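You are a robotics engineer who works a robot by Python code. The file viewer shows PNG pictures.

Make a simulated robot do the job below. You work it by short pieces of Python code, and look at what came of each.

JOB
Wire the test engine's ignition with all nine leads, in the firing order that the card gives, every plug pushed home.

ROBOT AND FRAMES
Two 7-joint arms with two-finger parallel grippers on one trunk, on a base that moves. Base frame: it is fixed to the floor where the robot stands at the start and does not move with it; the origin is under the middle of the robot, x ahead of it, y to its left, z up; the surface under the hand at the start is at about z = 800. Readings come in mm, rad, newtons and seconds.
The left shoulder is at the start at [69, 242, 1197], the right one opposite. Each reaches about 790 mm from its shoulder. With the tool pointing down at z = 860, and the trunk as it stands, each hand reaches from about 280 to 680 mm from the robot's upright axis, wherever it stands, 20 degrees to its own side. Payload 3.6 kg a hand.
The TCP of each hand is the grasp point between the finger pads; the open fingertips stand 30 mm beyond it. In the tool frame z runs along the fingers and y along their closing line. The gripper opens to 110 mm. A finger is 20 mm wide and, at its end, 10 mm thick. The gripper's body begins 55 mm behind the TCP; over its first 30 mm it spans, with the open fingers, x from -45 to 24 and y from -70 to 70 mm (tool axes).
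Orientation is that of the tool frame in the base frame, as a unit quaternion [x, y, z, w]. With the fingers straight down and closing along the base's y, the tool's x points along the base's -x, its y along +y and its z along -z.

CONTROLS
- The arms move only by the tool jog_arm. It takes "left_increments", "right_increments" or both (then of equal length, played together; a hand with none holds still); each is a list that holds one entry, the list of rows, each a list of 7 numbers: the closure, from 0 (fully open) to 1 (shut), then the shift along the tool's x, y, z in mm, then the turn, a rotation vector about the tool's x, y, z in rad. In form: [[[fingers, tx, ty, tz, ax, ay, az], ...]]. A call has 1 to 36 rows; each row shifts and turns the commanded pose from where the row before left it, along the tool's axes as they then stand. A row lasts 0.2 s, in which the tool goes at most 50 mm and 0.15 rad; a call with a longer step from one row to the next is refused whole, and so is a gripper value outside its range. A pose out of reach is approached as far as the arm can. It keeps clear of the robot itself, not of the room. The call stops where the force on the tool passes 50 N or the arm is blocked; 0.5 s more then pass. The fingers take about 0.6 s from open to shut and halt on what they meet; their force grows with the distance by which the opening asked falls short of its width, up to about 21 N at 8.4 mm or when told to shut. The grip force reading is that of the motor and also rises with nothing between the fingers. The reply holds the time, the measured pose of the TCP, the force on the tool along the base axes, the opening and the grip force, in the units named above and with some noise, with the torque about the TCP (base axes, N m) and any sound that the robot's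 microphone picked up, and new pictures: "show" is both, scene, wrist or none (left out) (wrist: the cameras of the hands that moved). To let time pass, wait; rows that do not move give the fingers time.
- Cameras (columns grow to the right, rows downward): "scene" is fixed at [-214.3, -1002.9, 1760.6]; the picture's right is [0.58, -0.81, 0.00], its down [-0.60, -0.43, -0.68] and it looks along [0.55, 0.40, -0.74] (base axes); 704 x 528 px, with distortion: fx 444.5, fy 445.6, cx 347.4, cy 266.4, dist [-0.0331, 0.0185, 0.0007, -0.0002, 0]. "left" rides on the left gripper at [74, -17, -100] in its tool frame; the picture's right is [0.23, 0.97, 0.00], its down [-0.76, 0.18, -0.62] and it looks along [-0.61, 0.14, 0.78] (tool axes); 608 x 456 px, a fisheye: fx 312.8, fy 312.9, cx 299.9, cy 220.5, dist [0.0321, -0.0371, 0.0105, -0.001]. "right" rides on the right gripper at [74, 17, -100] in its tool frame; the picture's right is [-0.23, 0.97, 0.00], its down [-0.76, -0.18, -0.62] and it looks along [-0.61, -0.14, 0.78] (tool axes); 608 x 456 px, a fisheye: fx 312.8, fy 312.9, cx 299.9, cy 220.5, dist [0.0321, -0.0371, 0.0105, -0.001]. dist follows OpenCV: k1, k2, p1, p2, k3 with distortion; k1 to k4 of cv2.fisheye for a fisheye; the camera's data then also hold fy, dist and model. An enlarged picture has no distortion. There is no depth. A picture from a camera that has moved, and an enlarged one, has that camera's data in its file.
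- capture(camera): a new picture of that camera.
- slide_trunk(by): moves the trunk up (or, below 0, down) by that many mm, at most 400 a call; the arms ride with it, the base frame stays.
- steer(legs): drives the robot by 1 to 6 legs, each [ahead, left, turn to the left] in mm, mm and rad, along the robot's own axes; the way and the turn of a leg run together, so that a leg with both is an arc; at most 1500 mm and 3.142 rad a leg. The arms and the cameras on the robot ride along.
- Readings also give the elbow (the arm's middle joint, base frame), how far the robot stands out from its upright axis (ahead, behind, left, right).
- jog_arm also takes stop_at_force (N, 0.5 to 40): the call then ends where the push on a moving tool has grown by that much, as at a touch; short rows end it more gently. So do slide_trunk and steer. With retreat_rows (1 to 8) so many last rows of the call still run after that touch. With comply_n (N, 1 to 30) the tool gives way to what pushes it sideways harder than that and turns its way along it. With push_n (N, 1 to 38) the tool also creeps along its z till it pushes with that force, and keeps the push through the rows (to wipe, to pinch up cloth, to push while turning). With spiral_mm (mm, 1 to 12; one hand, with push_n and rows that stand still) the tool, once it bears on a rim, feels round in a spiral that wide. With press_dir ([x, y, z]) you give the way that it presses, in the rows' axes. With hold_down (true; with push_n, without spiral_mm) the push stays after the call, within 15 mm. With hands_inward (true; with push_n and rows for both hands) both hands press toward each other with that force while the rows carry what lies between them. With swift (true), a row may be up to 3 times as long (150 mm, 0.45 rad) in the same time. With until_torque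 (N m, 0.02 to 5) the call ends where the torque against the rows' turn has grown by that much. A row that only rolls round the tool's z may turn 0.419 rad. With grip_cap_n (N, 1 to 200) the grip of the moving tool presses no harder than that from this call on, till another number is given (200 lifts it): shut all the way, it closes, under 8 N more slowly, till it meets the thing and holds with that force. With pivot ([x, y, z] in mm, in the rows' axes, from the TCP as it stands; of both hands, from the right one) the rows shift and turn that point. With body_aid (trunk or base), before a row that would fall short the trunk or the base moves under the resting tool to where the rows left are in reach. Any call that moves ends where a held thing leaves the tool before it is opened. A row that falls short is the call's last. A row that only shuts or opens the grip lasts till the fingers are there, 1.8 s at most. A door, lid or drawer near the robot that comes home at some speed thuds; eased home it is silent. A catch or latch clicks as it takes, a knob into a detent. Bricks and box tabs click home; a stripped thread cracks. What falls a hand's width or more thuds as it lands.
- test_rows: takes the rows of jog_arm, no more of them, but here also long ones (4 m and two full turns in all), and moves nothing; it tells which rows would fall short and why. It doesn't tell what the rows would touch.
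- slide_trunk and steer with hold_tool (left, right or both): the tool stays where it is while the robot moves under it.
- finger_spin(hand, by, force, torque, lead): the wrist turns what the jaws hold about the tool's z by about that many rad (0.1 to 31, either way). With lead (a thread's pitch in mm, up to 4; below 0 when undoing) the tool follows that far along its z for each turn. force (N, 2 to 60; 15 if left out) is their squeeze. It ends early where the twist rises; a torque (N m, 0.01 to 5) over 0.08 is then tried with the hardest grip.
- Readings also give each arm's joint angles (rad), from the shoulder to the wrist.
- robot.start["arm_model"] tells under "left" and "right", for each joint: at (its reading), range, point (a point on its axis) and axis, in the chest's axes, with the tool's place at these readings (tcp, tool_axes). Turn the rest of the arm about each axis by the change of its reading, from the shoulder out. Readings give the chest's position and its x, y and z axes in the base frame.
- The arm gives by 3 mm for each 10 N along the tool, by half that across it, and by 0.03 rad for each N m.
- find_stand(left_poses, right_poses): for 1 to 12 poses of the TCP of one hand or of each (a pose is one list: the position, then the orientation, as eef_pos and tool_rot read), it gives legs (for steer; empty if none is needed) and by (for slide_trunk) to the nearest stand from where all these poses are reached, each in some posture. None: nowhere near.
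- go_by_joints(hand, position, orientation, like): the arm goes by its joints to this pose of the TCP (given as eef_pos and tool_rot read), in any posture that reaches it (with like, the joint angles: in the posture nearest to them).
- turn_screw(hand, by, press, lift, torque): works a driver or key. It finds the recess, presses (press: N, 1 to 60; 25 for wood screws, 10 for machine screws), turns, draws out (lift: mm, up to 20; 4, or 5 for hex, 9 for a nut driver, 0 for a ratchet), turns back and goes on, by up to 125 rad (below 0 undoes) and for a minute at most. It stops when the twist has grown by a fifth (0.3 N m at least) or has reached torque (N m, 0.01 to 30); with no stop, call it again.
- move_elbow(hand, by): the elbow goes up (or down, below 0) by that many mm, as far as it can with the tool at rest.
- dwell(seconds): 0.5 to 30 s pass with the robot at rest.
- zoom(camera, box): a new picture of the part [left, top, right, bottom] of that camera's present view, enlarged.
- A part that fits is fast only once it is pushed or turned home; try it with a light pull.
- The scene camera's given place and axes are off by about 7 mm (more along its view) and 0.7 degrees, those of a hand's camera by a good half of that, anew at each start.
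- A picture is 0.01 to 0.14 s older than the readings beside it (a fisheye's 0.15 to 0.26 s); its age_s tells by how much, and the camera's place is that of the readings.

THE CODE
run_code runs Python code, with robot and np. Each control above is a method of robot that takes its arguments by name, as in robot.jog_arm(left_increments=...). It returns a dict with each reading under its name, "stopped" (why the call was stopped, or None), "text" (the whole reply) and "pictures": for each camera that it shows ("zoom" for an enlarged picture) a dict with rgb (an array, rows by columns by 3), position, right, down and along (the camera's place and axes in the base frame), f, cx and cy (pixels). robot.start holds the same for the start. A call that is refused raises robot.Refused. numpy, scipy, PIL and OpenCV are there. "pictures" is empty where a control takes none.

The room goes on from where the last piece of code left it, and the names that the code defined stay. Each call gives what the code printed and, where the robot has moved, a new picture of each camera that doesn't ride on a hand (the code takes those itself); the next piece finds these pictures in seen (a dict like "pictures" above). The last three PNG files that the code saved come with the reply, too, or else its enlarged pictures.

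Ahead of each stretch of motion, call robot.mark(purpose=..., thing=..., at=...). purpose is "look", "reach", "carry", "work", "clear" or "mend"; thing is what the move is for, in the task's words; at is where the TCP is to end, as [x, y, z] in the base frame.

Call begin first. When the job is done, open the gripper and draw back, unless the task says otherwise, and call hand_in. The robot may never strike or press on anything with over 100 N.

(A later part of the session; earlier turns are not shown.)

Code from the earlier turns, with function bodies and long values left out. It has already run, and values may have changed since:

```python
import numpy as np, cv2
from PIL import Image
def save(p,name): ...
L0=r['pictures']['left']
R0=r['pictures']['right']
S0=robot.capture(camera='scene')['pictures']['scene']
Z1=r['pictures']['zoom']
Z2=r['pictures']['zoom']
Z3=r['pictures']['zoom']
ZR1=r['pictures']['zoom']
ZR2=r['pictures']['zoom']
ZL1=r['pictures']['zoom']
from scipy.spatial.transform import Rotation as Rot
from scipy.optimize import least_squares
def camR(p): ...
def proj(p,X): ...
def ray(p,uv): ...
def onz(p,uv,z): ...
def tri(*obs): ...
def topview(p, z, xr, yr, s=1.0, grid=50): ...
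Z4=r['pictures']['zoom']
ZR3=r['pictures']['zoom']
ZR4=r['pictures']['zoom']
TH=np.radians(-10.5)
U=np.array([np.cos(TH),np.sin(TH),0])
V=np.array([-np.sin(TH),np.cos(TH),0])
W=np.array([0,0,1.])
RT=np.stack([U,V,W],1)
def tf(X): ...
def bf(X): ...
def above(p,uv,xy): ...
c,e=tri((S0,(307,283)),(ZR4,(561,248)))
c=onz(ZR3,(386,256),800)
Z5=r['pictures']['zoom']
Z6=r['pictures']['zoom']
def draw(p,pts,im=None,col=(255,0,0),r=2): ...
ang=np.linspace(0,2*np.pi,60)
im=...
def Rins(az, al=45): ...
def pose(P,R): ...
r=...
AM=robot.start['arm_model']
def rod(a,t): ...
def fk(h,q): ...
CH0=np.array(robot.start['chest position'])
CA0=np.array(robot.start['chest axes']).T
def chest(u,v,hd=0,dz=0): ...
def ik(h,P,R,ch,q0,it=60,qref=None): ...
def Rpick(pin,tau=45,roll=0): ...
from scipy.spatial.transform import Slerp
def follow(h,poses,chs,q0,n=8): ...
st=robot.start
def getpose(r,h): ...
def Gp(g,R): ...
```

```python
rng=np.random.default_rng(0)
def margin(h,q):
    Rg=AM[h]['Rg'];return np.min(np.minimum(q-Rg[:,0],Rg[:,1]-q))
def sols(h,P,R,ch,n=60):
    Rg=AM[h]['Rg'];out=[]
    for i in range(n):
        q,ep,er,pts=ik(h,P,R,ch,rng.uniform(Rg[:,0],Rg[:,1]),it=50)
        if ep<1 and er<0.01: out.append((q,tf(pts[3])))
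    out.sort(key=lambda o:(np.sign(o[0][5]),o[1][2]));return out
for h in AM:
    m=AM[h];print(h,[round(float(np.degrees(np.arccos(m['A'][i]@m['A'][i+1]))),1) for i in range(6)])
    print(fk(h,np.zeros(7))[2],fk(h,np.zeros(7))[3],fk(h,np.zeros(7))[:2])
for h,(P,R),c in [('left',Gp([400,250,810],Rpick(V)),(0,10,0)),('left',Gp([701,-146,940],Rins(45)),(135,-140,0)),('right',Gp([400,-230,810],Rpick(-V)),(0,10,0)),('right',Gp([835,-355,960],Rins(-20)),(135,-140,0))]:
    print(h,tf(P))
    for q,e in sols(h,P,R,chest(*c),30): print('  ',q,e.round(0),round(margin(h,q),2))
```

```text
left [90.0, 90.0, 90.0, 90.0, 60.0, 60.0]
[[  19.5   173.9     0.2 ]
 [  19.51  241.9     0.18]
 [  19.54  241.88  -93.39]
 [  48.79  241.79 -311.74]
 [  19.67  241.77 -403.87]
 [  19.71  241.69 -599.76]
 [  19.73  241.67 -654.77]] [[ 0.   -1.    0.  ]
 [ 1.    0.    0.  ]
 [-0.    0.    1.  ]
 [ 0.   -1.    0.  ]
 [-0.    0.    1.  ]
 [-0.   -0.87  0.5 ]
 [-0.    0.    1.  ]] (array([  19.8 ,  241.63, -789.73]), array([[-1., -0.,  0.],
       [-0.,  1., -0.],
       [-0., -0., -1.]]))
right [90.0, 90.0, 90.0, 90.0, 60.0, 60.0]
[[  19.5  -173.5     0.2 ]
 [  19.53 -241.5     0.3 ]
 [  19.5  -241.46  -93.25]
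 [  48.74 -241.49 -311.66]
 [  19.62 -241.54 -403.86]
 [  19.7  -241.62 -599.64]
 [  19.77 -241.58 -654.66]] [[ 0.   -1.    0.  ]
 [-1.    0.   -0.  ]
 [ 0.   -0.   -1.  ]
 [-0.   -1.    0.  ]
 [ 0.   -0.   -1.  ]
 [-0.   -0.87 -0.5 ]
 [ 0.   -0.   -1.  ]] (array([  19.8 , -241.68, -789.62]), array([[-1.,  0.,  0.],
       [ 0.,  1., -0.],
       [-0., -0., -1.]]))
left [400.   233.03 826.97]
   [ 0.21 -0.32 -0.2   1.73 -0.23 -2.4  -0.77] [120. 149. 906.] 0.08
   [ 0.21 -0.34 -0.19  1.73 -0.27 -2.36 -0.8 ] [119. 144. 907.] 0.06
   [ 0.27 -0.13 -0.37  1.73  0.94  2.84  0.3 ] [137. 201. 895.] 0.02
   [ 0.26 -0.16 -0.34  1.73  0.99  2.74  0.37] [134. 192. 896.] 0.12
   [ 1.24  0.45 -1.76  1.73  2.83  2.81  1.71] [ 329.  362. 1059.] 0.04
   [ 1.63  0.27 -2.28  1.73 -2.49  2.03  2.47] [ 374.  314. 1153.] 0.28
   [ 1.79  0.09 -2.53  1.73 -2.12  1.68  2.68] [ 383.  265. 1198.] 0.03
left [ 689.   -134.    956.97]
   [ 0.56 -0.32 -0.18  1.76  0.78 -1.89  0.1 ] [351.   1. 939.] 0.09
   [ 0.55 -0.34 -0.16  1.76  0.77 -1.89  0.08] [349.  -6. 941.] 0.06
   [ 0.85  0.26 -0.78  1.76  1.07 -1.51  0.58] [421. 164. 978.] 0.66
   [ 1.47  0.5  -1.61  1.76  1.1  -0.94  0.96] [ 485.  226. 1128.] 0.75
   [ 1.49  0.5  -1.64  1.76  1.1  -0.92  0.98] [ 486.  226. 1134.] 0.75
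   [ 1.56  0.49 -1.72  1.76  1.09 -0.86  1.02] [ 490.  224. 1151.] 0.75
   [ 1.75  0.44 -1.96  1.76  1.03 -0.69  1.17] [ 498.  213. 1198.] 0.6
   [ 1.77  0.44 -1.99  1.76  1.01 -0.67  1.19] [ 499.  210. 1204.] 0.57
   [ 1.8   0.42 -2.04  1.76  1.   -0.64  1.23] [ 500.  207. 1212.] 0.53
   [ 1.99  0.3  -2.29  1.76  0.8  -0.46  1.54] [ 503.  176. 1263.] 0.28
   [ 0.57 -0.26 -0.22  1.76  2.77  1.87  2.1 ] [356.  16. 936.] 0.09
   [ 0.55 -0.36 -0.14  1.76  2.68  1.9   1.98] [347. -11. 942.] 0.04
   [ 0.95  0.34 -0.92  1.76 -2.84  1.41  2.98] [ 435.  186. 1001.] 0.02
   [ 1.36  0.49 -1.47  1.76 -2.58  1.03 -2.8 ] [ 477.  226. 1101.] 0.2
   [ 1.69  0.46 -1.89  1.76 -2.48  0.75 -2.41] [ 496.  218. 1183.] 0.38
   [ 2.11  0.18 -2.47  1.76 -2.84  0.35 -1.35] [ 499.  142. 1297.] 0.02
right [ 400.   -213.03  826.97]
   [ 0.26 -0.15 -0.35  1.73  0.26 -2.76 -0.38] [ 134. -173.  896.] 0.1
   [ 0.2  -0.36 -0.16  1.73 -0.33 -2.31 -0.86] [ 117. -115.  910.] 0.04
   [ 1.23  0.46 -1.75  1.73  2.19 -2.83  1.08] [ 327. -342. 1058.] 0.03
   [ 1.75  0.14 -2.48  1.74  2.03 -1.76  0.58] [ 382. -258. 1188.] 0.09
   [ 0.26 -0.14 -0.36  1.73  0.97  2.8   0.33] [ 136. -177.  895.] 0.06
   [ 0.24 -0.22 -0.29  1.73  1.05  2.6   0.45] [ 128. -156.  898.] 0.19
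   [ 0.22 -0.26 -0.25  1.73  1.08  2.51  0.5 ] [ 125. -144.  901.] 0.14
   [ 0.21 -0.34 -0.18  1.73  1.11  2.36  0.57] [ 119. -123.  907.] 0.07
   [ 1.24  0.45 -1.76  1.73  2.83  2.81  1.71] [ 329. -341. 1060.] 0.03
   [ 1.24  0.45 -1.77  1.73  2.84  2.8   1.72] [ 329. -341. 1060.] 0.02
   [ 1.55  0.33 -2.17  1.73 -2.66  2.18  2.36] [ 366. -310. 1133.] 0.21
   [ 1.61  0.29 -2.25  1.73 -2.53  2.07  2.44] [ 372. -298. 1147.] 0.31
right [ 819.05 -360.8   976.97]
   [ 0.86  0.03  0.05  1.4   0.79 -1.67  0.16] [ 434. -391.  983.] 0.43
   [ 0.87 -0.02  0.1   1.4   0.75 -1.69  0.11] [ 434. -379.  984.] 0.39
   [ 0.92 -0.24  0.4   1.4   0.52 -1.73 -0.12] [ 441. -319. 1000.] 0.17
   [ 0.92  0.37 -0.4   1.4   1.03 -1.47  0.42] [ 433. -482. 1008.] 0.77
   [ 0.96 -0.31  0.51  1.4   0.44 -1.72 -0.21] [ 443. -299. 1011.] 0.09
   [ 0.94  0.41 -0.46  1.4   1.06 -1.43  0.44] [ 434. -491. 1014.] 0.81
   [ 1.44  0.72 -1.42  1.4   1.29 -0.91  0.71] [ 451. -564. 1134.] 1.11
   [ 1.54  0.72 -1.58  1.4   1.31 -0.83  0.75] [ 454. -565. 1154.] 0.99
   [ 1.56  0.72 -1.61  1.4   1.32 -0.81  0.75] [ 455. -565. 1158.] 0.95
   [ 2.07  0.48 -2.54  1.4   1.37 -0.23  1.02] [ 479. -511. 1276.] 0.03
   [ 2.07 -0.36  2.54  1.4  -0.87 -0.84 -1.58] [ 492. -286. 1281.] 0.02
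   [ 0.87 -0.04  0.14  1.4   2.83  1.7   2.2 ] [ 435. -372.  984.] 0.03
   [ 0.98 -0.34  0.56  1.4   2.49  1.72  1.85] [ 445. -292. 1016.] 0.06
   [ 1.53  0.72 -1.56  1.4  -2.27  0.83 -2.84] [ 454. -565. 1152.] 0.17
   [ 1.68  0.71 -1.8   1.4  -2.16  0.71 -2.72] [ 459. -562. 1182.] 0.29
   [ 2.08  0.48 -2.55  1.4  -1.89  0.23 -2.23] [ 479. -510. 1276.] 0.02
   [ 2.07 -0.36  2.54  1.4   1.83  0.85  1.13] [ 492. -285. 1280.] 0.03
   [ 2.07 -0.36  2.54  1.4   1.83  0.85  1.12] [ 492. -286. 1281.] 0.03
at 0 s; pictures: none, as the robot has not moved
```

```python
def ikswivel(h,P,R,ch,phi,sg=-1,q0=None):
    # analytic elbow: phi = swivel (0 elbow down, 90 out, 180 up)
    c,A=ch;Pc=A.T@(P-c);Rc=A.T@R;s=1 if h=='left' else -1
    S=np.array([19.5,241.7*s,0.2]);Wc=Pc-190*Rc[:,2];d=Wc-S;L=np.linalg.norm(d);l1=313.3;l2=289.5
    if L>l1+l2-1:return None
    n=d/L;a=(l1*l1-l2*l2+L*L)/(2*L);rr=np.sqrt(l1*l1-a*a)
    e1=np.array([0,0,-1.]);e1=e1-n*(e1@n);e1/=np.linalg.norm(e1);e2=np.cross(n,e1)*s
    if e2[1]*s<0 and abs(n[0])>0.2:e2=-e2
    E=S+a*n+rr*(e1*np.cos(np.radians(phi))+e2*np.sin(np.radians(phi)))
    def res(q):
        p,r,pts,axs=fk(h,q);return np.r_[(p-Pc)/300,Rot.from_matrix(Rc@r.T).as_rotvec(),(pts[3]-E)/600]
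    if q0 is None:q0=np.array([1.5,0.4,-1.7,1.7,1.6,1.4*sg,0.8])
    o=least_squares(res,q0,max_nfev=30)
    if np.linalg.norm(o.fun)>0.02:return None
    pts=fk(h,o.x)[2]@A.T+c
    return o.x,tf(pts[3]),tf(pts[5])
for dz in (0,100,180):
  for ahead in (260,340,420):
    for phi in (70,90,110):
        o=ikswivel('left',*Gp([ahead,241,810],Rpick(V)),chest(0,0,0,dz),phi)
        if o is not None: print(dz,ahead,phi,o[0],round(margin('left',o[0]),2),o[1].round(0),o[2].round(0))
```

```text
0 260 90 [ 1.2   0.47 -1.98  2.14  2.63 -3.14  1.9 ] -0.28 [ 318.  361. 1046.] [260.  90. 961.]
0 260 110 [ 1.47  0.32 -2.27  2.14  2.08 -2.27  1.28] 0.3 [ 360.  319. 1107.] [260.  90. 961.]
0 340 90 [ 1.22  0.48 -1.83  1.93  2.68 -3.27  1.72] -0.41 [ 321.  363. 1054.] [340.  90. 961.]
0 340 110 [ 1.49  0.37 -2.16  1.93  2.06 -2.3   1.  ] 0.4 [ 359.  333. 1117.] [340.  90. 961.]
0 420 90 [ 1.24  0.43 -1.74  1.66  2.11 -2.75  0.95] 0.11 [ 332.  347. 1060.] [420.  90. 961.]
0 420 110 [ 1.5   0.35 -2.09  1.66  2.   -2.26  0.7 ] 0.48 [ 362.  325. 1119.] [420.  90. 961.]
100 260 70 [ 0.75  0.48 -1.69  1.82  2.12 -3.14  1.53] -0.28 [ 234.  362. 1058.] [260.  90. 961.]
100 260 90 [ 1.02  0.41 -2.03  1.82  1.82 -2.49  1.17] 0.37 [ 291.  343. 1099.] [260.  90. 961.]
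100 260 110 [ 1.25  0.26 -2.33  1.82  1.79 -2.09  1.07] 0.24 [ 337.  301. 1143.] [260.  90. 961.]
100 340 70 [ 0.78  0.43 -1.53  1.62  1.74 -2.83  0.97] 0.03 [ 249.  346. 1061.] [340.  90. 961.]
100 340 90 [ 1.04  0.39 -1.88  1.62  1.73 -2.43  0.86] 0.43 [ 300.  337. 1106.] [340.  90. 961.]
100 340 110 [ 1.27  0.28 -2.21  1.62  1.77 -2.08  0.79] 0.35 [ 340.  308. 1152.] [340.  90. 961.]
100 420 70 [ 0.86  0.32 -1.44  1.33  1.46 -2.54  0.51] 0.32 [ 275.  315. 1071.] [420.  90. 961.]
100 420 90 [ 1.08  0.32 -1.79  1.33  1.61 -2.3   0.53] 0.56 [ 313.  313. 1112.] [420.  90. 961.]
100 420 110 [ 1.28  0.24 -2.12  1.33  1.73 -2.02  0.49] 0.44 [ 344.  292. 1154.] [420.  90. 961.]
180 260 70 [ 0.65  0.38 -1.69  1.48  1.35 -2.41  0.8 ] 0.45 [ 213.  332. 1113.] [260.  90. 961.]
180 260 90 [ 0.88  0.32 -2.03  1.48  1.49 -2.18  0.85] 0.53 [ 266.  315. 1143.] [260.  90. 961.]
180 260 110 [ 1.07  0.18 -2.35  1.48  1.61 -1.91  0.86] 0.22 [ 307.  279. 1175.] [260.  90. 961.]
180 340 70 [ 0.7   0.3  -1.55  1.26  1.22 -2.29  0.49] 0.57 [ 234.  309. 1118.] [340.  90. 961.]
180 340 90 [ 0.9   0.27 -1.9   1.26  1.42 -2.11  0.57] 0.67 [ 277.  301. 1149.] [340.  90. 961.]
180 340 110 [ 1.08  0.18 -2.23  1.26  1.59 -1.88  0.59] 0.34 [ 312.  276. 1181.] [340.  90. 961.]
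180 420 70 [ 0.79  0.16 -1.46  0.91  1.07 -2.07  0.16] 0.56 [ 262.  264. 1131.] [420.  90. 961.]
180 420 90 [ 0.94  0.15 -1.8   0.91  1.33 -1.95  0.23] 0.55 [ 290.  262. 1155.] [420.  90. 961.]
180 420 110 [ 1.08  0.09 -2.14  0.91  1.56 -1.78  0.26] 0.43 [ 313.  247. 1179.] [420.  90. 961.]
at 0 s; pictures: none, as the robot has not moved
```

```python
SK={'white':(624,-146,915),'t2':(643.5,-113,915),'t3':(682,-113,915),'t4':(701,-146,915),'t5':(682,-179,915),'t6':(643.5,-179,915),'tc':(662.6,-146,915),
'c1':(835,72,938),'c2':(835,-14,938),'c3':(835,-98,938),'c4':(835,-184,938),'c5':(835,-270,938),'c6':(835,-355,938)}
for dz in (60,120):
 for h,s,az,vv in [('left','t4',45,-170),('right','c6',-20,-170),('right','c6',-45,-170),('right','c3',-45,-140),('right','c3',-60,-140),('left','c2',45,-100),('left','c1',45,-80),('left','c4',45,-140),('left','c4',60,-140),('right','t5',-45,-100),('right','white',-20,-80)]:
    o=ikswivel(h,*Gp(np.array(SK[s])+[0,0,20],Rins(az)),chest(150,vv,0,dz),100)
    if o is not None: print(dz,h,s,az,o[0],round(margin(h,o[0]),2),o[1].round(0),o[2].round(0))
    else: print(dz,h,s,az,None)
def tview(p,z,ur,vr,s=1.0,grid=50):
    q=dict(p);q['position']=tf(p['position'])
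    for k in ('right','down','along'):q[k]=tf(p[k])
    return topview(q,z,ur,vr,s,grid)
Image.fromarray(np.vstack([tview(L0,810,(280,620),(-340,500),1.5),tview(R0,810,(280,620),(-340,500),1.5)])).save('tl.png')
```

```text
60 left t4 45 [ 1.5   0.55 -1.86  1.77  0.84 -0.71  1.11] 0.71 [ 493.  211. 1191.] [ 594.  -39. 1086.]
60 right c6 -20 [ 1.54  0.65 -1.79  1.41  1.08 -0.67  0.99] 0.77 [ 480. -577. 1207.] [ 693. -407. 1109.]
60 right c6 -45 [ 1.53  0.65 -1.77  1.18  2.07 -0.57 -0.36] 0.79 [ 480. -577. 1205.] [ 728. -462. 1109.]
60 right c3 -45 [ 1.52  0.14 -1.78  0.98  1.58 -0.57  0.3 ] 0.54 [ 526. -395. 1194.] [ 728. -205. 1109.]
60 right c3 -60 [ 1.51  0.09 -1.77  0.76  2.25 -0.68 -0.5 ] 0.49 [ 526. -380. 1191.] [ 759. -229. 1109.]
60 left c2 45 [ 1.54  0.46 -1.78  1.18  1.74 -0.54  0.04] 0.78 [ 507.  256. 1201.] [ 728.   93. 1109.]
60 left c1 45 [ 1.54  0.59 -1.78  1.19  1.94 -0.55 -0.21] 0.79 [ 490.  313. 1204.] [ 728.  179. 1109.]
60 left c4 45 [ 1.52  0.12 -1.78  0.96  1.58 -0.57  0.3 ] 0.52 [ 527.  113. 1194.] [ 728.  -77. 1109.]
60 left c4 60 [ 1.51  0.08 -1.77  0.74  2.25 -0.68 -0.5 ] 0.48 [ 526.   98. 1191.] [ 759.  -53. 1109.]
60 right t5 -45 [ 1.49  0.74 -1.87  1.9   0.82 -0.66  1.04] 0.62 [ 462. -529. 1195.] [ 575. -286. 1086.]
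60 right white -20 [ 1.48  0.58 -1.96  2.16  0.68 -1.41  2.03] 0.36 [ 486. -470. 1185.] [ 482. -198. 1086.]
120 left t4 45 [ 1.38  0.5  -1.88  1.63  0.67 -0.6   1.14] 0.68 [ 489.  198. 1216.] [ 594.  -39. 1086.]
120 right c6 -20 [ 1.42  0.59 -1.78  1.28  0.95 -0.55  1.  ] 0.78 [ 481. -561. 1232.] [ 693. -407. 1109.]
120 right c6 -45 [ 1.4   0.58 -1.75  1.03  2.18 -0.5  -0.57] 0.69 [ 482. -557. 1229.] [ 728. -462. 1109.]
120 right c3 -45 [ 1.41  0.06 -1.81  0.79  1.67 -0.46  0.09] 0.46 [ 517. -371. 1219.] [ 728. -205. 1109.]
120 right c3 -60 [ 1.39 -0.04 -1.8   0.46  2.47 -0.68 -0.8 ] 0.36 [ 513. -340. 1214.] [ 759. -229. 1109.]
120 left c2 45 [ 1.42  0.39 -1.78  1.03  1.81 -0.44 -0.15] 0.78 [ 505.  236. 1226.] [ 728.   93. 1109.]
120 left c1 45 [ 1.41  0.52 -1.76  1.05  2.04 -0.47 -0.42] 0.8 [ 491.  294. 1229.] [ 728.  179. 1109.]
120 left c4 45 [ 1.41  0.04 -1.81  0.78  1.67 -0.46  0.09] 0.45 [ 517.   88. 1219.] [ 728.  -77. 1109.]
120 left c4 60 [ 1.39 -0.06 -1.8   0.43  2.49 -0.69 -0.81] 0.34 [ 512.   55. 1214.] [ 759.  -53. 1109.]
120 right t5 -45 [ 1.36  0.68 -1.87  1.76  0.63 -0.56  1.07] 0.69 [ 460. -516. 1219.] [ 575. -286. 1086.]
120 right white -20 [ 1.36  0.55 -2.    2.02  0.5  -1.32  2.04] 0.5 [ 479. -460. 1209.] [ 482. -198. 1086.]
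at 0 s; pictures: tl.png
```

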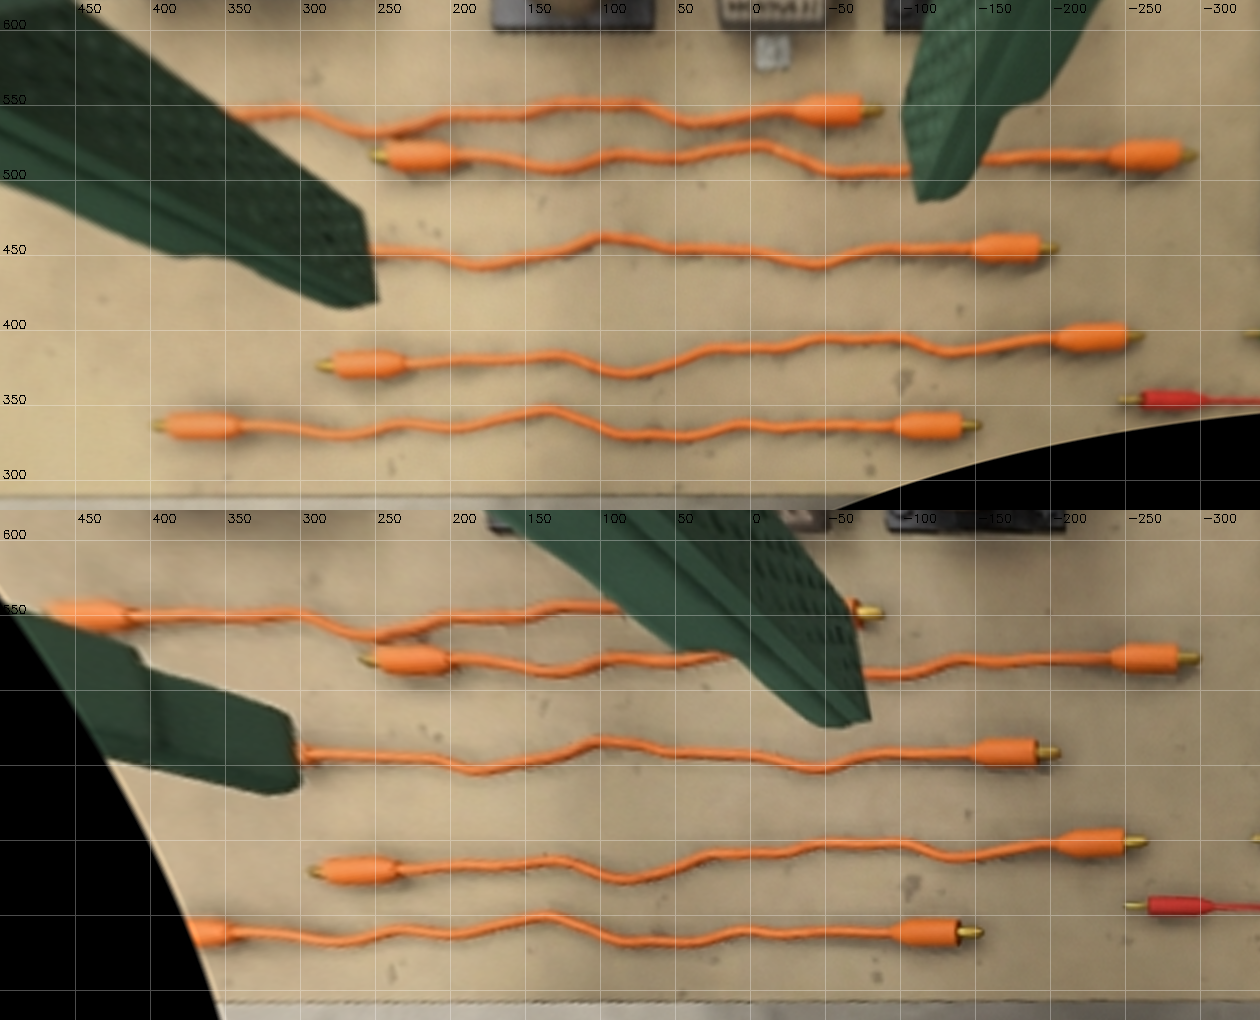

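```python
from scipy.ndimage import uniform_filter1d
HANDS=('left','right')
cur=dict(robot.start); CL={'left':0.0,'right':0.0}
def upd(r):
    for k,v in r.items():
        if k not in('pictures','text'):cur[k]=v
    return r
def cl(o): return float(np.clip(1-o/110,0,1))
def curchest(): return np.array(cur['chest position'],float),np.array(cur['chest axes'],float).T
def status(r=None):
    if r is not None and r.get('stopped'):print('STOPPED',r['stopped'])
    for h in HANDS:
        print(h,'tcp(t)',tf(cur[h+'_eef_pos']).round(1),'F',tf(cur[h+'_wrist_force']).round(1),'open',cur[h+'_opening'],'gf',cur[h+'_finger_force'],'q',np.array(cur[h+'_joint angles']),'el',tf(cur[h+'_elbow']).round(0))
    x,y,hd=cur['robot x, y, heading'];print('base',tf([x,y,0])[:2].round(1),round(np.degrees(hd-TH),1),'chest z',cur['chest position'][2],'t',cur['clock'])
def mkpath(wp,vmax=36.,wmax=0.125,smooth=2.0,start=None,minrows=1):
    # wp: {hand:[(P,R,closure) or None,...]} shared knots
    hs=list(wp);n=len(wp[hs[0]]);K={}
    for h in hs:
        k=[start[h] if start else (*getpose(cur,h),CL[h])]
        for w in wp[h]:k.append(k[-1] if w is None else (np.array(w[0],float),w[1],k[-1][2] if len(w)<3 or w[2] is None else w[2]))
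        K[h]=k
    vm=np.broadcast_to(vmax,(n,))
    dur=[max(0.3,max(max(np.linalg.norm(K[h][i+1][0]-K[h][i][0])/vm[i],Rot.from_matrix(K[h][i].__getitem__(1).T@K[h][i+1][1]).magnitude()/wmax) for h in hs)) for i in range(n)]
    T=np.r_[0,np.cumsum(dur)];N=max(minrows,int(np.ceil(T[-1]+smooth)));T=T*(N-smooth)/T[-1] if N>smooth else T
    sub=20;t=np.arange(0,N*sub+1)/sub;tt=np.clip(t-smooth/2,0,T[-1]);out={}
    for h in hs:
        P=np.stack([np.interp(tt,T,[k[0][j] for k in K[h]]) for j in range(3)],1)
        Q=Slerp(T,Rot.from_matrix([k[1] for k in K[h]]))(tt).as_quat()
        for i in range(1,len(Q)):
            if Q[i]@Q[i-1]<0:Q[i]*=-1
        c=np.interp(tt,T,[k[2] for k in K[h]])
        if smooth>0:
            w=int(smooth*sub)//2*2+1;P=uniform_filter1d(P,w,axis=0,mode='nearest');Q=uniform_filter1d(Q,w,axis=0,mode='nearest')
        out[h]=[(P[i],Rot.from_quat(Q[i]).as_matrix(),float(c[i])) for i in range(0,N*sub+1,sub)]
        out[h][0]=K[h][0];out[h][-1]=K[h][-1]
    return out
def torows(pl):
    return [[float(b[2])]+[float(x) for x in a[1].T@(b[0]-a[0])]+[float(x) for x in Rot.from_matrix(a[1].T@b[1]).as_rotvec()] for a,b in zip(pl[:-1],pl[1:])]
def run(path,test=False,**kw):
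    rows={h:torows(path[h]) for h in path};n=len(next(iter(rows.values())))
    if test:
        r=robot.test_rows(**{h+'_increments':[rows[h][:36]] for h in rows});print(n,'rows:',r['text']);return r
    for i in range(0,n,36):
        r=upd(robot.jog_arm(**{h+'_increments':[rows[h][i:i+36]] for h in rows},**kw))
        for h in rows:CL[h]=rows[h][min(i+35,n-1)][0]
        if r['stopped']:break
    return r
# ---- clearance model (table frame)
def dbox(X,lo,hi):
    d=np.maximum(np.array(lo)-X,X-np.array(hi));return np.linalg.norm(np.maximum(d,0),axis=1)+np.minimum(d.max(1),0)
def dcyl(X,c,r,z):
    d=np.stack([np.hypot(X[:,0]-c[0],X[:,1]-c[1])-r,X[:,2]-z],1);return np.linalg.norm(np.maximum(d,0),axis=1)+np.minimum(d.max(1),0)
def dcard(X):
    a=np.array([453,800.]);b=np.array([606,1068.]);p=X[:,[0,2]];s=np.clip((p-a)@(b-a)/((b-a)@(b-a)),0,1)
    return np.hypot(np.linalg.norm(p-a-s[:,None]*(b-a),axis=1),np.maximum(0,np.maximum(-777-X[:,1],X[:,1]+352)))
OBS={'table':lambda X:dbox(X,[290,-1600,700],[1000,560,800]),'engine':lambda X:dbox(X,[753,-425,700],[882,115,938]),'dist':lambda X:np.minimum(dcyl(X,(662.6,-146),58,895),dcyl(X,(662.6,-146),49,915)),
'module':lambda X:dbox(X,[612,-52,700],[690,22,852]),'coil':lambda X:dcyl(X,(657,121),40,930),'supply':lambda X:dbox(X,[638,275,700],[760,427,885]),'card':dcard}
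def handpts(h,P,R,c,q=None,pts=None):
    o=110*(1-c)/2;o=max(o,7);s=-1 if h=='left' else 1;L=[]
    for z,t in [(30,10),(10,10),(-10,12),(-30,18),(-55,20)]:
        for x in(-10,10):
            for y in(o,o+t,-o,-o-t):L.append((x,y,z,0,0))
    for z in(-55,-85,-105):
        for x in(-45,-10,24):
            for y in(-70,-35,0,35,70):L.append((x,y,z,0,1))
    L+=[(82,19*s,-110,22,2),(60,12*s,-125,12,2),(0,0,-130,45,3),(0,0,-160,48,3),(0,0,-190,58,3)]
    L=np.array(L,float);X=tf(L[:,:3]@R.T+P);rad=L[:,3];kind=L[:,4]
    if pts is not None:
        A=[pts[5]*(1-t)+pts[3]*t for t in np.linspace(0.1,1,8)]+[pts[1]*(1-t)+pts[3]*t for t in np.linspace(0.3,0.9,4)]
        X=np.vstack([X,tf(A)]);rad=np.r_[rad,[50]*7,62,[55]*4];kind=np.r_[kind,[4]*12]
    return X,rad,kind
KN=['finger','body','cam','wrist','arm']
def check(path,ch=None,q0=None,thr=30,skip=()):
    ch=ch or curchest();res={};n=len(next(iter(path.values())));q={h:np.array((q0 or {}).get(h,cur[h+'_joint angles'])) for h in HANDS}
    for i in range(n):
        Pt={}
        for h in HANDS:
            P,R,c=path[h][i] if h in path else (*getpose(cur,h),CL[h])
            q[h],ep,er,pts=ik(h,P,R,ch,q[h]);Pt[h]=X,rad,kind=handpts(h,P,R,c,pts=pts)
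            if ep>2 or er>0.02:res[(h,'IK','')]=(-ep,i)
            if h not in path:continue
            for nm,f in OBS.items():
                d=f(X)-rad
                for k in range(5):
                    m=d[kind==k].min();key=(h,KN[k],nm)
                    if m<thr and nm not in skip and m<res.get(key,(1e9,))[0]:res[key]=(round(float(m),1),i)
        a,b=Pt['left'],Pt['right'];m=(np.linalg.norm(a[0][:,None]-b[0][None],axis=2)-a[1][:,None]-b[1][None]).min()
        if m<res.get('hands',(1e9,))[0]:res['hands']=(round(float(m),1),i)
    print('check',n-1,res);return q
# first posture change
ch=chest(0,0,10.5,120);HV={};QH={}
for h,g,pin in [('left',[380,256,930],V),('right',[396,-231,930],-V)]:
    HV[h]=Gp(g,Rpick(pin));o=ikswivel(h,*HV[h],ch,105);QH[h]=o[0];print(h,o,margin(h,o[0]))
    for s in np.linspace(0,1,6):
        p,r,pts,_=fk(h,np.array(cur[h+'_joint angles'])*(1-s)+o[0]*s);print('   ',tf(ch[1]@p+ch[0]).round(0),tf(ch[1]@pts[3]+ch[0]).round(0))
```

```text
left (array([ 1.44,  0.22, -2.03,  1.65,  2.  , -2.39,  0.73]), array([ 307.08,  347.36, 1221.31]), array([ 379.97,  104.69, 1081.34])) 0.47506730080321713
    [ 349.   10. 1253.] [ 301.  296. 1457.]
    [ 326.  -95. 1249.] [ 318.  308. 1412.]
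    [ 426. -136. 1267.] [ 327.  320. 1364.]
    [ 546.  -45. 1154.] [ 328.  330. 1316.]
    [504. 117. 997.] [ 321.  339. 1268.]
    [380. 239. 947.] [ 307.  347. 1221.]
right (array([ 1.42,  0.6 , -2.04,  1.91,  2.06, -2.38,  0.98]), array([ 393.62, -329.44, 1227.65]), array([ 395.98,  -79.71, 1081.33])) 0.4825347048433146
    [ 367. -271. 1306.] [ 136. -438. 1544.]
    [ 370. -344. 1228.] [ 139. -509. 1444.]
    [ 363. -341. 1117.] [ 181. -529. 1337.]
    [ 353. -290. 1022.] [ 252. -497. 1255.]
    [ 354. -240.  964.] [ 331. -425. 1218.]
    [ 396. -214.  947.] [ 394. -329. 1228.]
at 0 s; pictures: none, as the robot has not moved
```

```python
def mark(p,t,at): robot.mark(purpose=p,thing=t,at=[float(x) for x in at])
mark('reach','orange lead',HV['right'][0])
r=upd(robot.slide_trunk(by=120));print(r['text'])
L1=robot.capture(camera='left')['pictures']['left'];R1=robot.capture(camera='right')['pictures']['right']
save(L1,'l1.png');save(R1,'r1.png')
```

```text
clock: 2.0
left_eef_pos: [345.2, -55.2, 1252.5]
left_tool_rot: [-0.001, 1.0, 0.0, -0.001]
left_wrist_force: [0.4, 0.6, 0.1]
left_moment: [-0.02, 0.02, 0.01]
left_opening: 110.0
left_finger_force: 0.1
left_joint angles: [2.14, 0.061, -1.7, 1.686, -1.593, 1.723, -2.112]
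left_elbow: [314.3, 233.5, 1466.6]
right_eef_pos: [311.1, -335.1, 1304.1]
right_tool_rot: [0.0, 1.0, 0.0, -0.002]
right_wrist_force: [-0.5, -0.2, 0.2]
right_moment: [0.01, 0.0, 0.01]
right_opening: 110.0
right_finger_force: 0.1
right_joint angles: [0.136, 2.438, 0.101, 2.152, 2.859, -1.511, 0.894]
right_elbow: [48.9, -440.8, 1555.7]
trunk travel left (down, up): [-433.0, 330.0]
robot x, y, heading: [-1.0, -0.6, -0.0]
stands out: [404.0, 270.0, 302.0, 518.0]
chest position: [21.0, -0.4, 1318.5]
chest axes: [[0.9984, 0.0, -0.0561], [0.0, 1.0, 0.0003], [0.0561, -0.0003, 0.9984]]
at 2 s; pictures: scene, l1.png, r1.png
```

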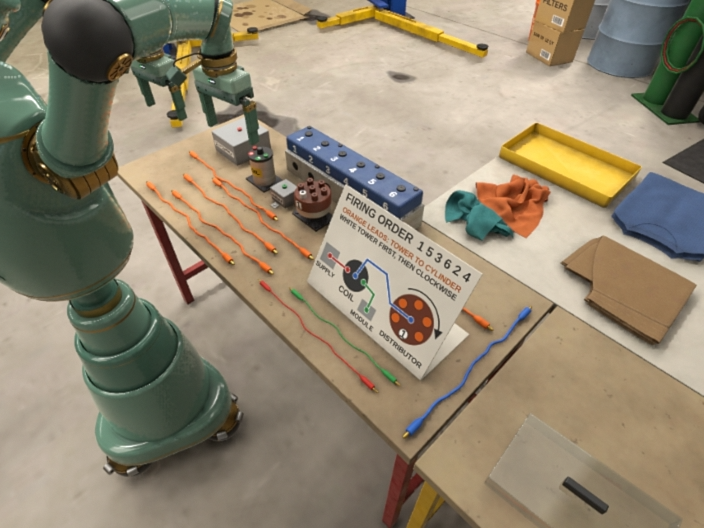

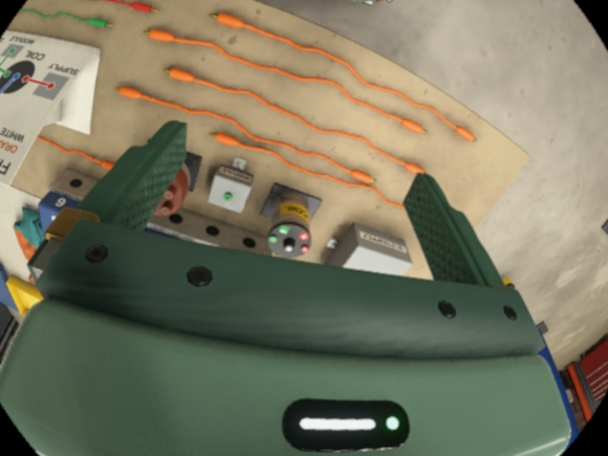

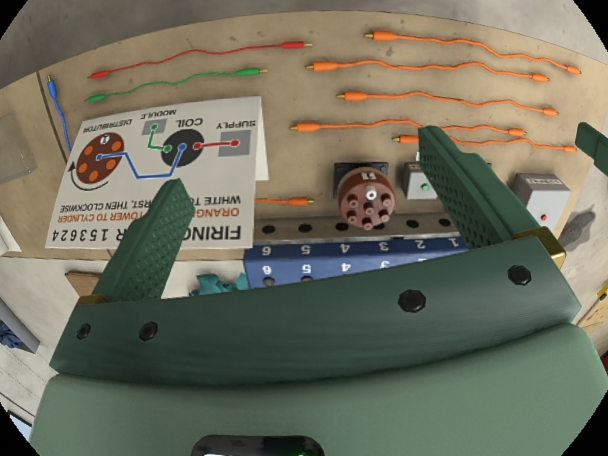

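```python
VIEWS={}
def zoom(cam,box,name,show=True):
    r=robot.zoom(camera=cam,box=[float(b) for b in box]);p=r['pictures']['zoom'];p['cam']=cam
    if cam!='scene':p['tool']=getpose(cur,cam)
    VIEWS[name]=p
    if show:save(p,name+'.png')
    return p
a=zoom('left',[205,150,325,270],'a1');b=zoom('scene',[205,108,345,213],'a2');c=zoom('right',[250,150,440,300],'a3')
```

```text
at 2 s; pictures: a1.png, a2.png, a3.png
```

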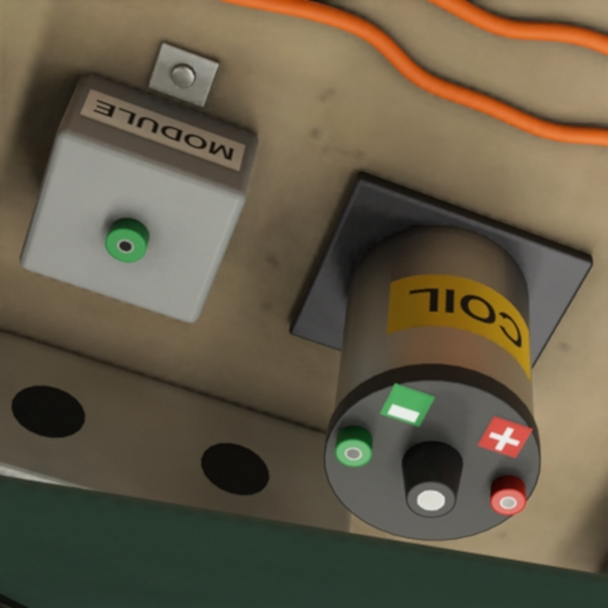

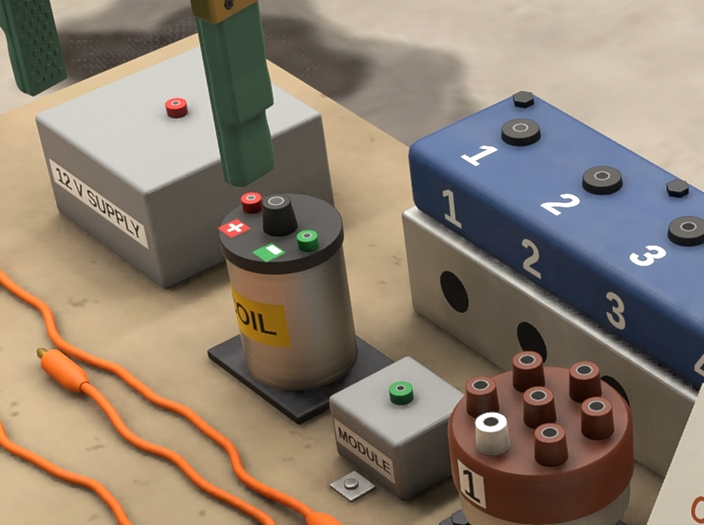

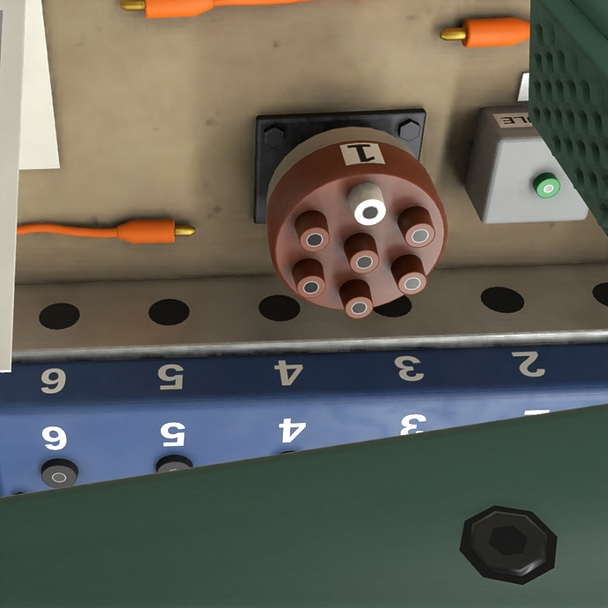

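```python
for nm,p,cam in [('Z1',Z1,'scene'),('Z4',Z4,'scene'),('ZR1',ZR1,'right'),('ZL1',ZL1,'left'),('ZR3',ZR3,'right'),('ZR2',ZR2,'right'),('Z2',Z2,'scene'),('Z3',Z3,'scene')]:
    p['cam']=cam;VIEWS[nm]=p
OB=[]
def add(v,**k):
    for n,uv in k.items():
        OB[:]=[o for o in OB if not(o[0]==v and o[1]==n)];OB.append((v,n,np.array(uv,float)))
add('Z1',mod=(288,318),white=(364,346),tc=(404,325),t2=(355,316),t3=(395,294),t5=(453,334),t6=(414,356),t4=(442,303),cg=(209,190),c1=(388,98),c2=(457,138),c3=(530,181),c4=(607,226),c5=(688,274),screw=(246,397))
add('Z4',c1=(149,80),c2=(221,122),c3=(296,166),c4=(376,214),c5=(461,264),c6=(552,317))
add('ZR1',mod=(427,311),white=(203,359),tc=(193,416),t2=(267,386),t3=(255,441),t5=(123,446),t6=(129,390))
add('ZL1',mod=(254,371),screw=(293,254),cbR=(414,315),cbL=(566,367))
add('ZR3',sup=(328,411))
add('a1',mod=(125,246),screw=(183,75),cg=(353,453),cc=(430,500),cr=(508,502),cbR=(360,172),cbL=(591,262))
add('a2',mod=(400,388),screw=(351,482),cg=(307,236),cc=(276,201),cr=(251,198),sup=(176,103),c1=(520,127),c2=(602,175),c3=(688,226),white=(491,421),tc=(538,396),cbR=(300,414),cbL=(208,354))
add('a3',mod=(547,187),white=(370,212),tc=(364,261),t2=(420,235),t3=(413,283),t4=(358,307),t5=(311,287),t6=(315,239),c6=(59,477))
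CAL={c:np.zeros(6) for c in('scene','left','right')};PT={};VN={}
def corr(p,d=None,vn=None):
    d=CAL[p['cam']] if d is None else d
    if vn is not None:d=d+vn
    M=camR(p);q=dict(p);q['position']=np.asarray(p['position'])+M.T@d[:3];M2=Rot.from_rotvec(d[3:]).as_matrix()@M
    q['right'],q['down'],q['along']=M2;return q
def bundle(extra=None,verbose=True):
    names=sorted({o[1] for o in OB});byv={}
    for v,n,uv in OB:byv.setdefault(v,[]).append((names.index(n),uv))
    for n in names:
        if n not in PT:
            ob=[(corr(VIEWS[v]),uv) for v,m,uv in OB if m==n]
            if len({tuple(np.round(p['position']/5)) for p,_ in ob})>1:PT[n]=tri(*ob)[0]
            else:PT[n]=onz(*ob[0],938)
    cams=['scene','left','right'];vs=[v for v in byv if VIEWS[v]['cam']!='scene'];sc=np.array([1,1,1,.002,.002,.002])
    def f(x):
        C=x[:18].reshape(3,6)*sc;X=x[18:18+3*len(names)].reshape(-1,3);N=x[18+3*len(names):].reshape(-1,6)*sc;r=[]
        for v,l in byv.items():
            p=VIEWS[v];q=corr(p,C[cams.index(p['cam'])],N[vs.index(v)] if v in vs else None)
            r.append(((proj(q,X[[i for i,_ in l]])-np.array([uv for _,uv in l]))/0.8).ravel())
        r+=[C[0]/[5,5,9,.009,.009,.009],C[1]/[2.5,2.5,4,.005,.005,.005],C[2]/[2.5,2.5,4,.005,.005,.005],(N/[.3,.3,.3,.0012,.0012,.0012]).ravel()]
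        g=lambda n:X[names.index(n)]
        cs=np.array([g('c%d'%i) for i in range(1,7)]);r.append((cs[:,2]-cs[:,2].mean())/0.1);r.append(np.diff(cs,2,axis=0).ravel()/0.15)
        ts=np.array([g(n) for n in('white','t2','t3','t4','t5','t6','tc')]);r.append((ts[:,2]-ts[:,2].mean())/0.1)
        r.append([(g('cg')[2]-g('cr')[2])/0.1])
        if extra:r.append(extra(g,C))
        return np.concatenate([np.ravel(a) for a in r])
    x0=np.r_[np.concatenate([CAL[c]/sc for c in cams]),np.concatenate([PT[n] for n in names]),np.concatenate([VN.get(v,np.zeros(6))/sc for v in vs])]
    o=least_squares(f,x0,loss='soft_l1',f_scale=2.0,max_nfev=15);x=o.x
    for i,c in enumerate(cams):CAL[c]=x[6*i:6*i+6]*sc
    for i,n in enumerate(names):PT[n]=x[18+3*i:21+3*i]
    for i,v in enumerate(vs):VN[v]=x[18+3*len(names)+6*i:][:6]*sc
    cov=np.linalg.inv(o.jac.T@o.jac);sd=np.sqrt(np.diag(cov))
    if verbose:
        for i,c in enumerate(cams):print(c,CAL[c][:3],np.degrees(CAL[c][3:]),'sd',sd[6*i:6*i+3],np.degrees(sd[6*i+3:6*i+6]*.002))
        for i,n in enumerate(names):print(n,tf(PT[n]).round(1),sd[18+3*i:21+3*i].round(1),end='; ')
        print()
    for v,n,uv in OB:
        e=proj(corr(VIEWS[v],None,VN.get(v)),PT[n])[0]-uv
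        if np.linalg.norm(e)>2.2:print('resid',v,n,e)
bundle()
ch=curchest()
for h in HANDS:
    o=ikswivel(h,*HV[h],ch,105);QH[h]=o[0];print(h,o,margin(h,o[0]))
def gbj(h,P,R,q):
    r=upd(robot.go_by_joints(hand=h,position=[float(x) for x in P],orientation=[float(x) for x in Rot.from_matrix(R).as_quat()],like=[float(x) for x in q]));return r
mark('reach','orange lead',HV['right'][0]);r=gbj('right',*HV['right'],QH['right']);status(r)
```

```text
scene [ 0.49  0.47 -1.08] [-0.01  0.01  0.11] sd [4.38 4.11 6.96] [0.19 0.21 0.25]
left [-0.34  1.37  0.27] [0.16 0.03 0.09] sd [2.27 2.29 3.41] [0.24 0.24 0.21]
right [ 0.42 -0.07  1.12] [-0.05  0.06  0.04] sd [2.2  2.14 3.42] [0.23 0.22 0.21]
c1 [834.8  73.3 939.1] [7.3 5.7 5.4]; c2 [834.9 -12.8 939.1] [7.  5.1 5.4]; c3 [834.9 -99.  939.1] [6.8 4.6 5.4]; c4 [ 834.6 -185.4  939.2] [6.6 4.2 5.4]; c5 [ 833.2 -272.2  939.2] [6.4 3.9 5.4]; c6 [ 832.  -359.2  939.2] [6.3 3.7 5.4]; cbL [616.4 179.6 797.2] [4.9 3.6 5.2]; cbR [613.2  68.9 800.5] [5.1 3.1 6. ]; cc [660.4 124.3 930.4] [4.7 3.1 4.2]; cg [660.6  92.1 917.9] [4.6 3.  4.2]; cr [660.6 157.3 917.9] [4.7 3.3 4.2]; mod [649.  -12.6 854.9] [4.2 2.8 4.2]; screw [598.4 -13.3 801.5] [4.1 2.9 4.6]; sup [738.6 377.6 870.8] [17.7 19.5 13.8]; t2 [ 643.1 -112.5  915.2] [3.9 2.6 3.8]; t3 [ 682.4 -112.1  915.1] [4.1 2.7 3.8]; t4 [ 700.  -146.8  915.2] [4.2 2.7 3.8]; t5 [ 681.8 -179.8  915.2] [4.  2.6 3.8]; t6 [ 642.9 -179.8  915.2] [3.8 2.5 3.8]; tc [ 662.  -146.4  915.2] [3.9 2.6 3.8]; white [ 623.8 -146.1  915.2] [3.7 2.5 3.8]; 
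resid Z1 c5 [0.2  2.35]
resid Z4 c6 [0.01 3.84]
resid ZR1 mod [-4.74  0.19]
resid a2 screw [-1.69  1.84]
resid a2 sup [-0.59 -4.6 ]
resid a2 cbR [-5.13  7.06]
resid a3 c6 [ 4.72 -4.99]
left (array([ 1.38,  0.2 , -2.04,  1.54,  1.94, -2.29,  0.58]), array([ 282.69,  333.98, 1228.82]), array([ 379.99,  104.7 , 1081.33])) 0.525119930324006
right (array([ 1.36,  0.57, -2.03,  1.8 ,  2.04, -2.33,  0.87]), array([ 370.35, -324.9 , 1232.99]), array([ 395.99,  -79.71, 1081.32])) 0.5301785180923257
Traceback (most recent call last):
  File "code15", line 62, in <module>
    mark('reach','orange lead',HV['right'][0]);r=gbj('right',*HV['right'],QH['right']);status(r)
                                                 ~~~^^^^^^^^^^^^^^^^^^^^^^^^^^^^^^^^^^
  File "code15", line 61, in gbj
    r=upd(robot.go_by_joints(hand=h,position=[float(x) for x in P],orientation=[float(x) for x in Rot.from_matrix(R).as_quat()],like=[float(x) for x in q]));return r
          ~~~~~~~~~~~~~~~~~~^^^^^^^^^^^^^^^^^^^^^^^^^^^^^^^^^^^^^^^^^^^^^^^^^^^^^^^^^^^^^^^^^^^^^^^^^^^^^^^^^^^^^^^^^^^^^^^^^^^^^^^^^^^^^^^^^^^^^^^^^^^^^^^
Refused: it found no way there; nothing moved
at 2 s; pictures: scene
```

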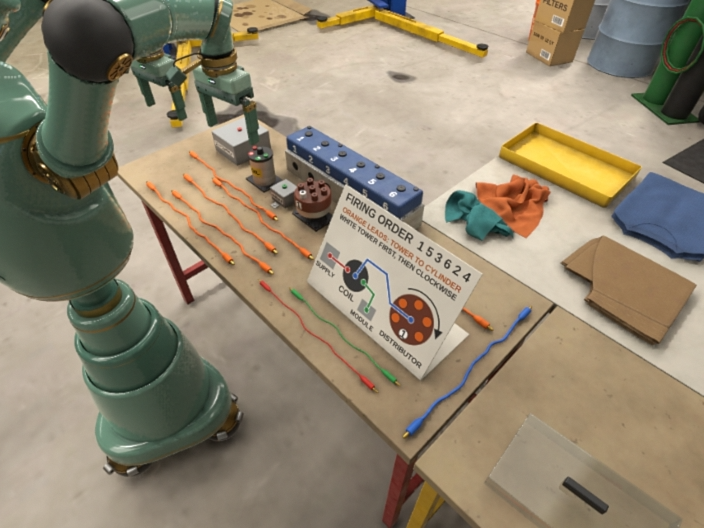

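```python
ch=curchest()
def jpath(h,q0,q1,other_q,n=11):
    oh='left' if h=='right' else 'right'
    p,r,pts,_=fk(oh,other_q);B=handpts(oh,ch[1]@p+ch[0],ch[1]@r,0,pts=pts@ch[1].T+ch[0])
    Pa=ch[1]@fk(h,q0)[0]+ch[0];Pb=ch[1]@fk(h,q1)[0]+ch[0]
    for s in np.linspace(0,1,n):
        p,r,pts,_=fk(h,np.array(q0)*(1-s)+q1*s);P=ch[1]@p+ch[0];A=handpts(h,P,ch[1]@r,0,pts=pts@ch[1].T+ch[0])
        m=(np.linalg.norm(A[0][:,None]-B[0][None],axis=2)-A[1][:,None]-B[1][None]).min()
        t=np.clip((P-Pa)@(Pb-Pa)/((Pb-Pa)@(Pb-Pa)),0,1)
        print('  ',h,round(s,1),tf(P).round(0),'other',round(m),'dev',round(np.linalg.norm(P-Pa-t*(Pb-Pa))),'obs',round(min((f(A[0])-A[1]).min() for f in OBS.values())))
jpath('right',cur['right_joint angles'],QH['right'],cur['left_joint angles'])
jpath('left',cur['left_joint angles'],QH['left'],cur['right_joint angles'])
for h in HANDS:
    run(mkpath({h:[HV[h]]}),test=True)
```

```text
right 0.0 [ 367. -273. 1304.] other 135 dev 0 obs 300
   right 0.1 [ 367. -331. 1277.] other 194 dev 62 obs 283
   right 0.2 [ 362. -368. 1230.] other 236 dev 106 obs 262
   right 0.3 [ 355. -380. 1171.] other 257 dev 129 obs 232
   right 0.4 [ 348. -370. 1110.] other 256 dev 132 obs 194
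   right 0.5 [ 341. -343. 1055.] other 242 dev 119 obs 159
   right 0.6 [ 337. -309. 1010.] other 216 dev 99 obs 128
   right 0.7 [ 336. -276.  976.] other 172 dev 80 obs 123
   right 0.8 [ 343. -249.  953.] other 126 dev 62 obs 108
   right 0.9 [ 362. -229.  943.] other 96 dev 37 obs 105
   right 1.0 [ 396. -214.  947.] other 86 dev 0 obs 119
   left 0.0 [ 349.    9. 1252.] other 135 dev 0 obs 400
   left 0.1 [ 336.  -46. 1237.] other 102 dev 59 obs 374
   left 0.2 [ 341.  -97. 1245.] other 54 dev 107 obs 341
   left 0.3 [ 378. -129. 1260.] other 70 dev 142 obs 308
   left 0.4 [ 442. -130. 1258.] other 38 dev 168 obs 282
   left 0.5 [ 510.  -96. 1222.] other 123 dev 195 obs 264
   left 0.6 [ 553.  -33. 1155.] other 183 dev 220 obs 197
   left 0.7 [ 553.   46. 1074.] other 241 dev 205 obs 111
   left 0.8 [ 510.  125. 1004.] other 261 dev 150 obs 88
   left 0.9 [444. 191. 962.] other 284 dev 73 obs 118
   left 1.0 [380. 239. 947.] other 309 dev 0 obs 119
18 rows: left hand would fall short: row 9, 10, 11, 12, 13, 14, 15, 16, 17 (row 9: joint 7 at its end (1 is at the shoulder); short by 21.0 mm and 0.105 rad; another posture of the arm reaches the last pose; with body_aid the robot looks for a place from which the rows are in reach)
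15 rows: right hand would fall short: row 11, 12, 13, 14, 15 (row 11: joint 1, 2 at its end (1 is at the shoulder); short by 11.0 mm and 0.035 rad; another posture of the arm reaches the last pose; with body_aid the robot looks for a place from which the rows are in reach)
at 2 s; pictures: scene
```

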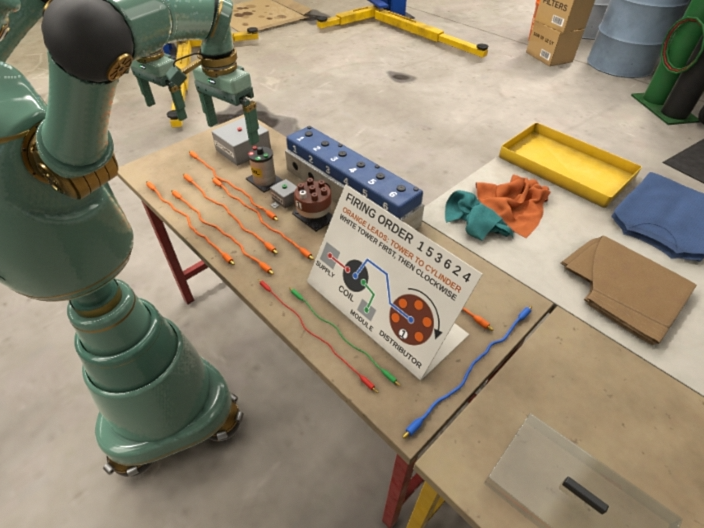

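```python
def trygbj(h,cands):
    for g,R,phi in cands:
        P,R=Gp(g,R);o=ikswivel(h,P,R,curchest(),phi)
        if o is None:print('no ik');continue
        try:
            mark('reach','orange lead',P);r=gbj(h,P,R,o[0]);print('went',g,phi,o[0]);status(r);return r
        except robot.Refused as e:print(g,phi,o[0],e)
r=trygbj('right',[([396,-240,960],Rpick(-V,35),100),([396,-250,990],Rpick(-V,20),100),([396,-270,1020],Rpick(-V,0),100)])
```

```text
went [396, -240, 960] 100 [ 1.39  0.76 -1.91  1.98  1.98 -2.27  0.76]
left tcp(t) [ 348.5    8.6 1252.4] F [ 0.4 -0.5 -0.2] open 110.0 gf 0.1 q [ 2.14  0.06 -1.7   1.69 -1.59  1.72 -2.11] el [ 265.  286. 1470.]
right tcp(t) [ 396.9 -227.7  979. ] F [-0.5  0.2 -0.3] open 110.0 gf 0.1 q [ 1.4   0.75 -1.93  1.97  1.96 -2.24  0.74] el [ 352. -377. 1254.]
base [-0.9 -0.8] 10.5 chest z 1321.2 t 5.3
at 5 s; pictures: scene
```

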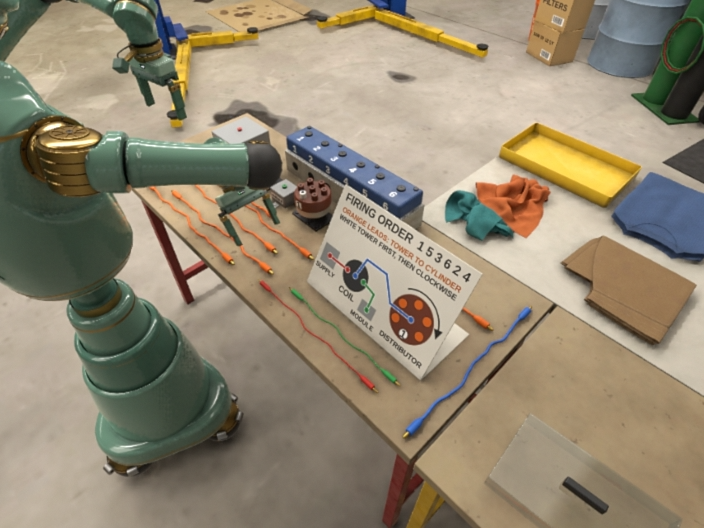

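```python
run(mkpath({'right':[Gp([396,-231,850],Rpick(-V,45)),Gp([396,-231,810],Rpick(-V,45))]}),test=True)
r=trygbj('left',[([380,260,960],Rpick(V,35),100),([380,250,990],Rpick(V,20),100),([380,230,1030],Rpick(V,0),100)])
run(mkpath({'right':[Gp([396,-231,850],Rpick(-V,45)),Gp([396,-231,810],Rpick(-V,45))],'left':[Gp([380,256,850],Rpick(V,45)),Gp([380,256,810],Rpick(V,45))]}),test=True)
def cap(h,name=None):
    p=robot.capture(camera=h)['pictures'][h];p['cam']=h
    if h!='scene':p['tool']=getpose(cur,h)
    if name:VIEWS[name]=p
    return p
def side(ims,name):
    H=max(i.shape[0] for i in ims);Image.fromarray(np.hstack([np.pad(np.asarray(i).astype(np.uint8),((0,H-i.shape[0]),(0,0),(0,0))) for i in ims])).save(name)
side([cap('left','l2')['rgb'],cap('right','r2')['rgb']],'both.png')
```

```text
7 rows: every row is in reach
went [380, 260, 960] 100 [ 1.42  0.35 -1.91  1.7   1.91 -2.22  0.48]
left tcp(t) [381.9 245.8 978.6] F [-0.9  0.8 -0.1] open 110.0 gf 0.0 q [ 1.44  0.35 -1.94  1.7   1.91 -2.18  0.46] el [ 271.  378. 1252.]
right tcp(t) [ 396.6 -226.7  979.4] F [ 0.5 -0.5  0.1] open 110.0 gf 0.1 q [ 1.4   0.75 -1.93  1.97  1.96 -2.24  0.74] el [ 352. -377. 1254.]
base [-0.9 -0.8] 10.5 chest z 1321.7 t 10.1
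7 rows: every row is in reach
at 10 s; pictures: scene, both.png
```

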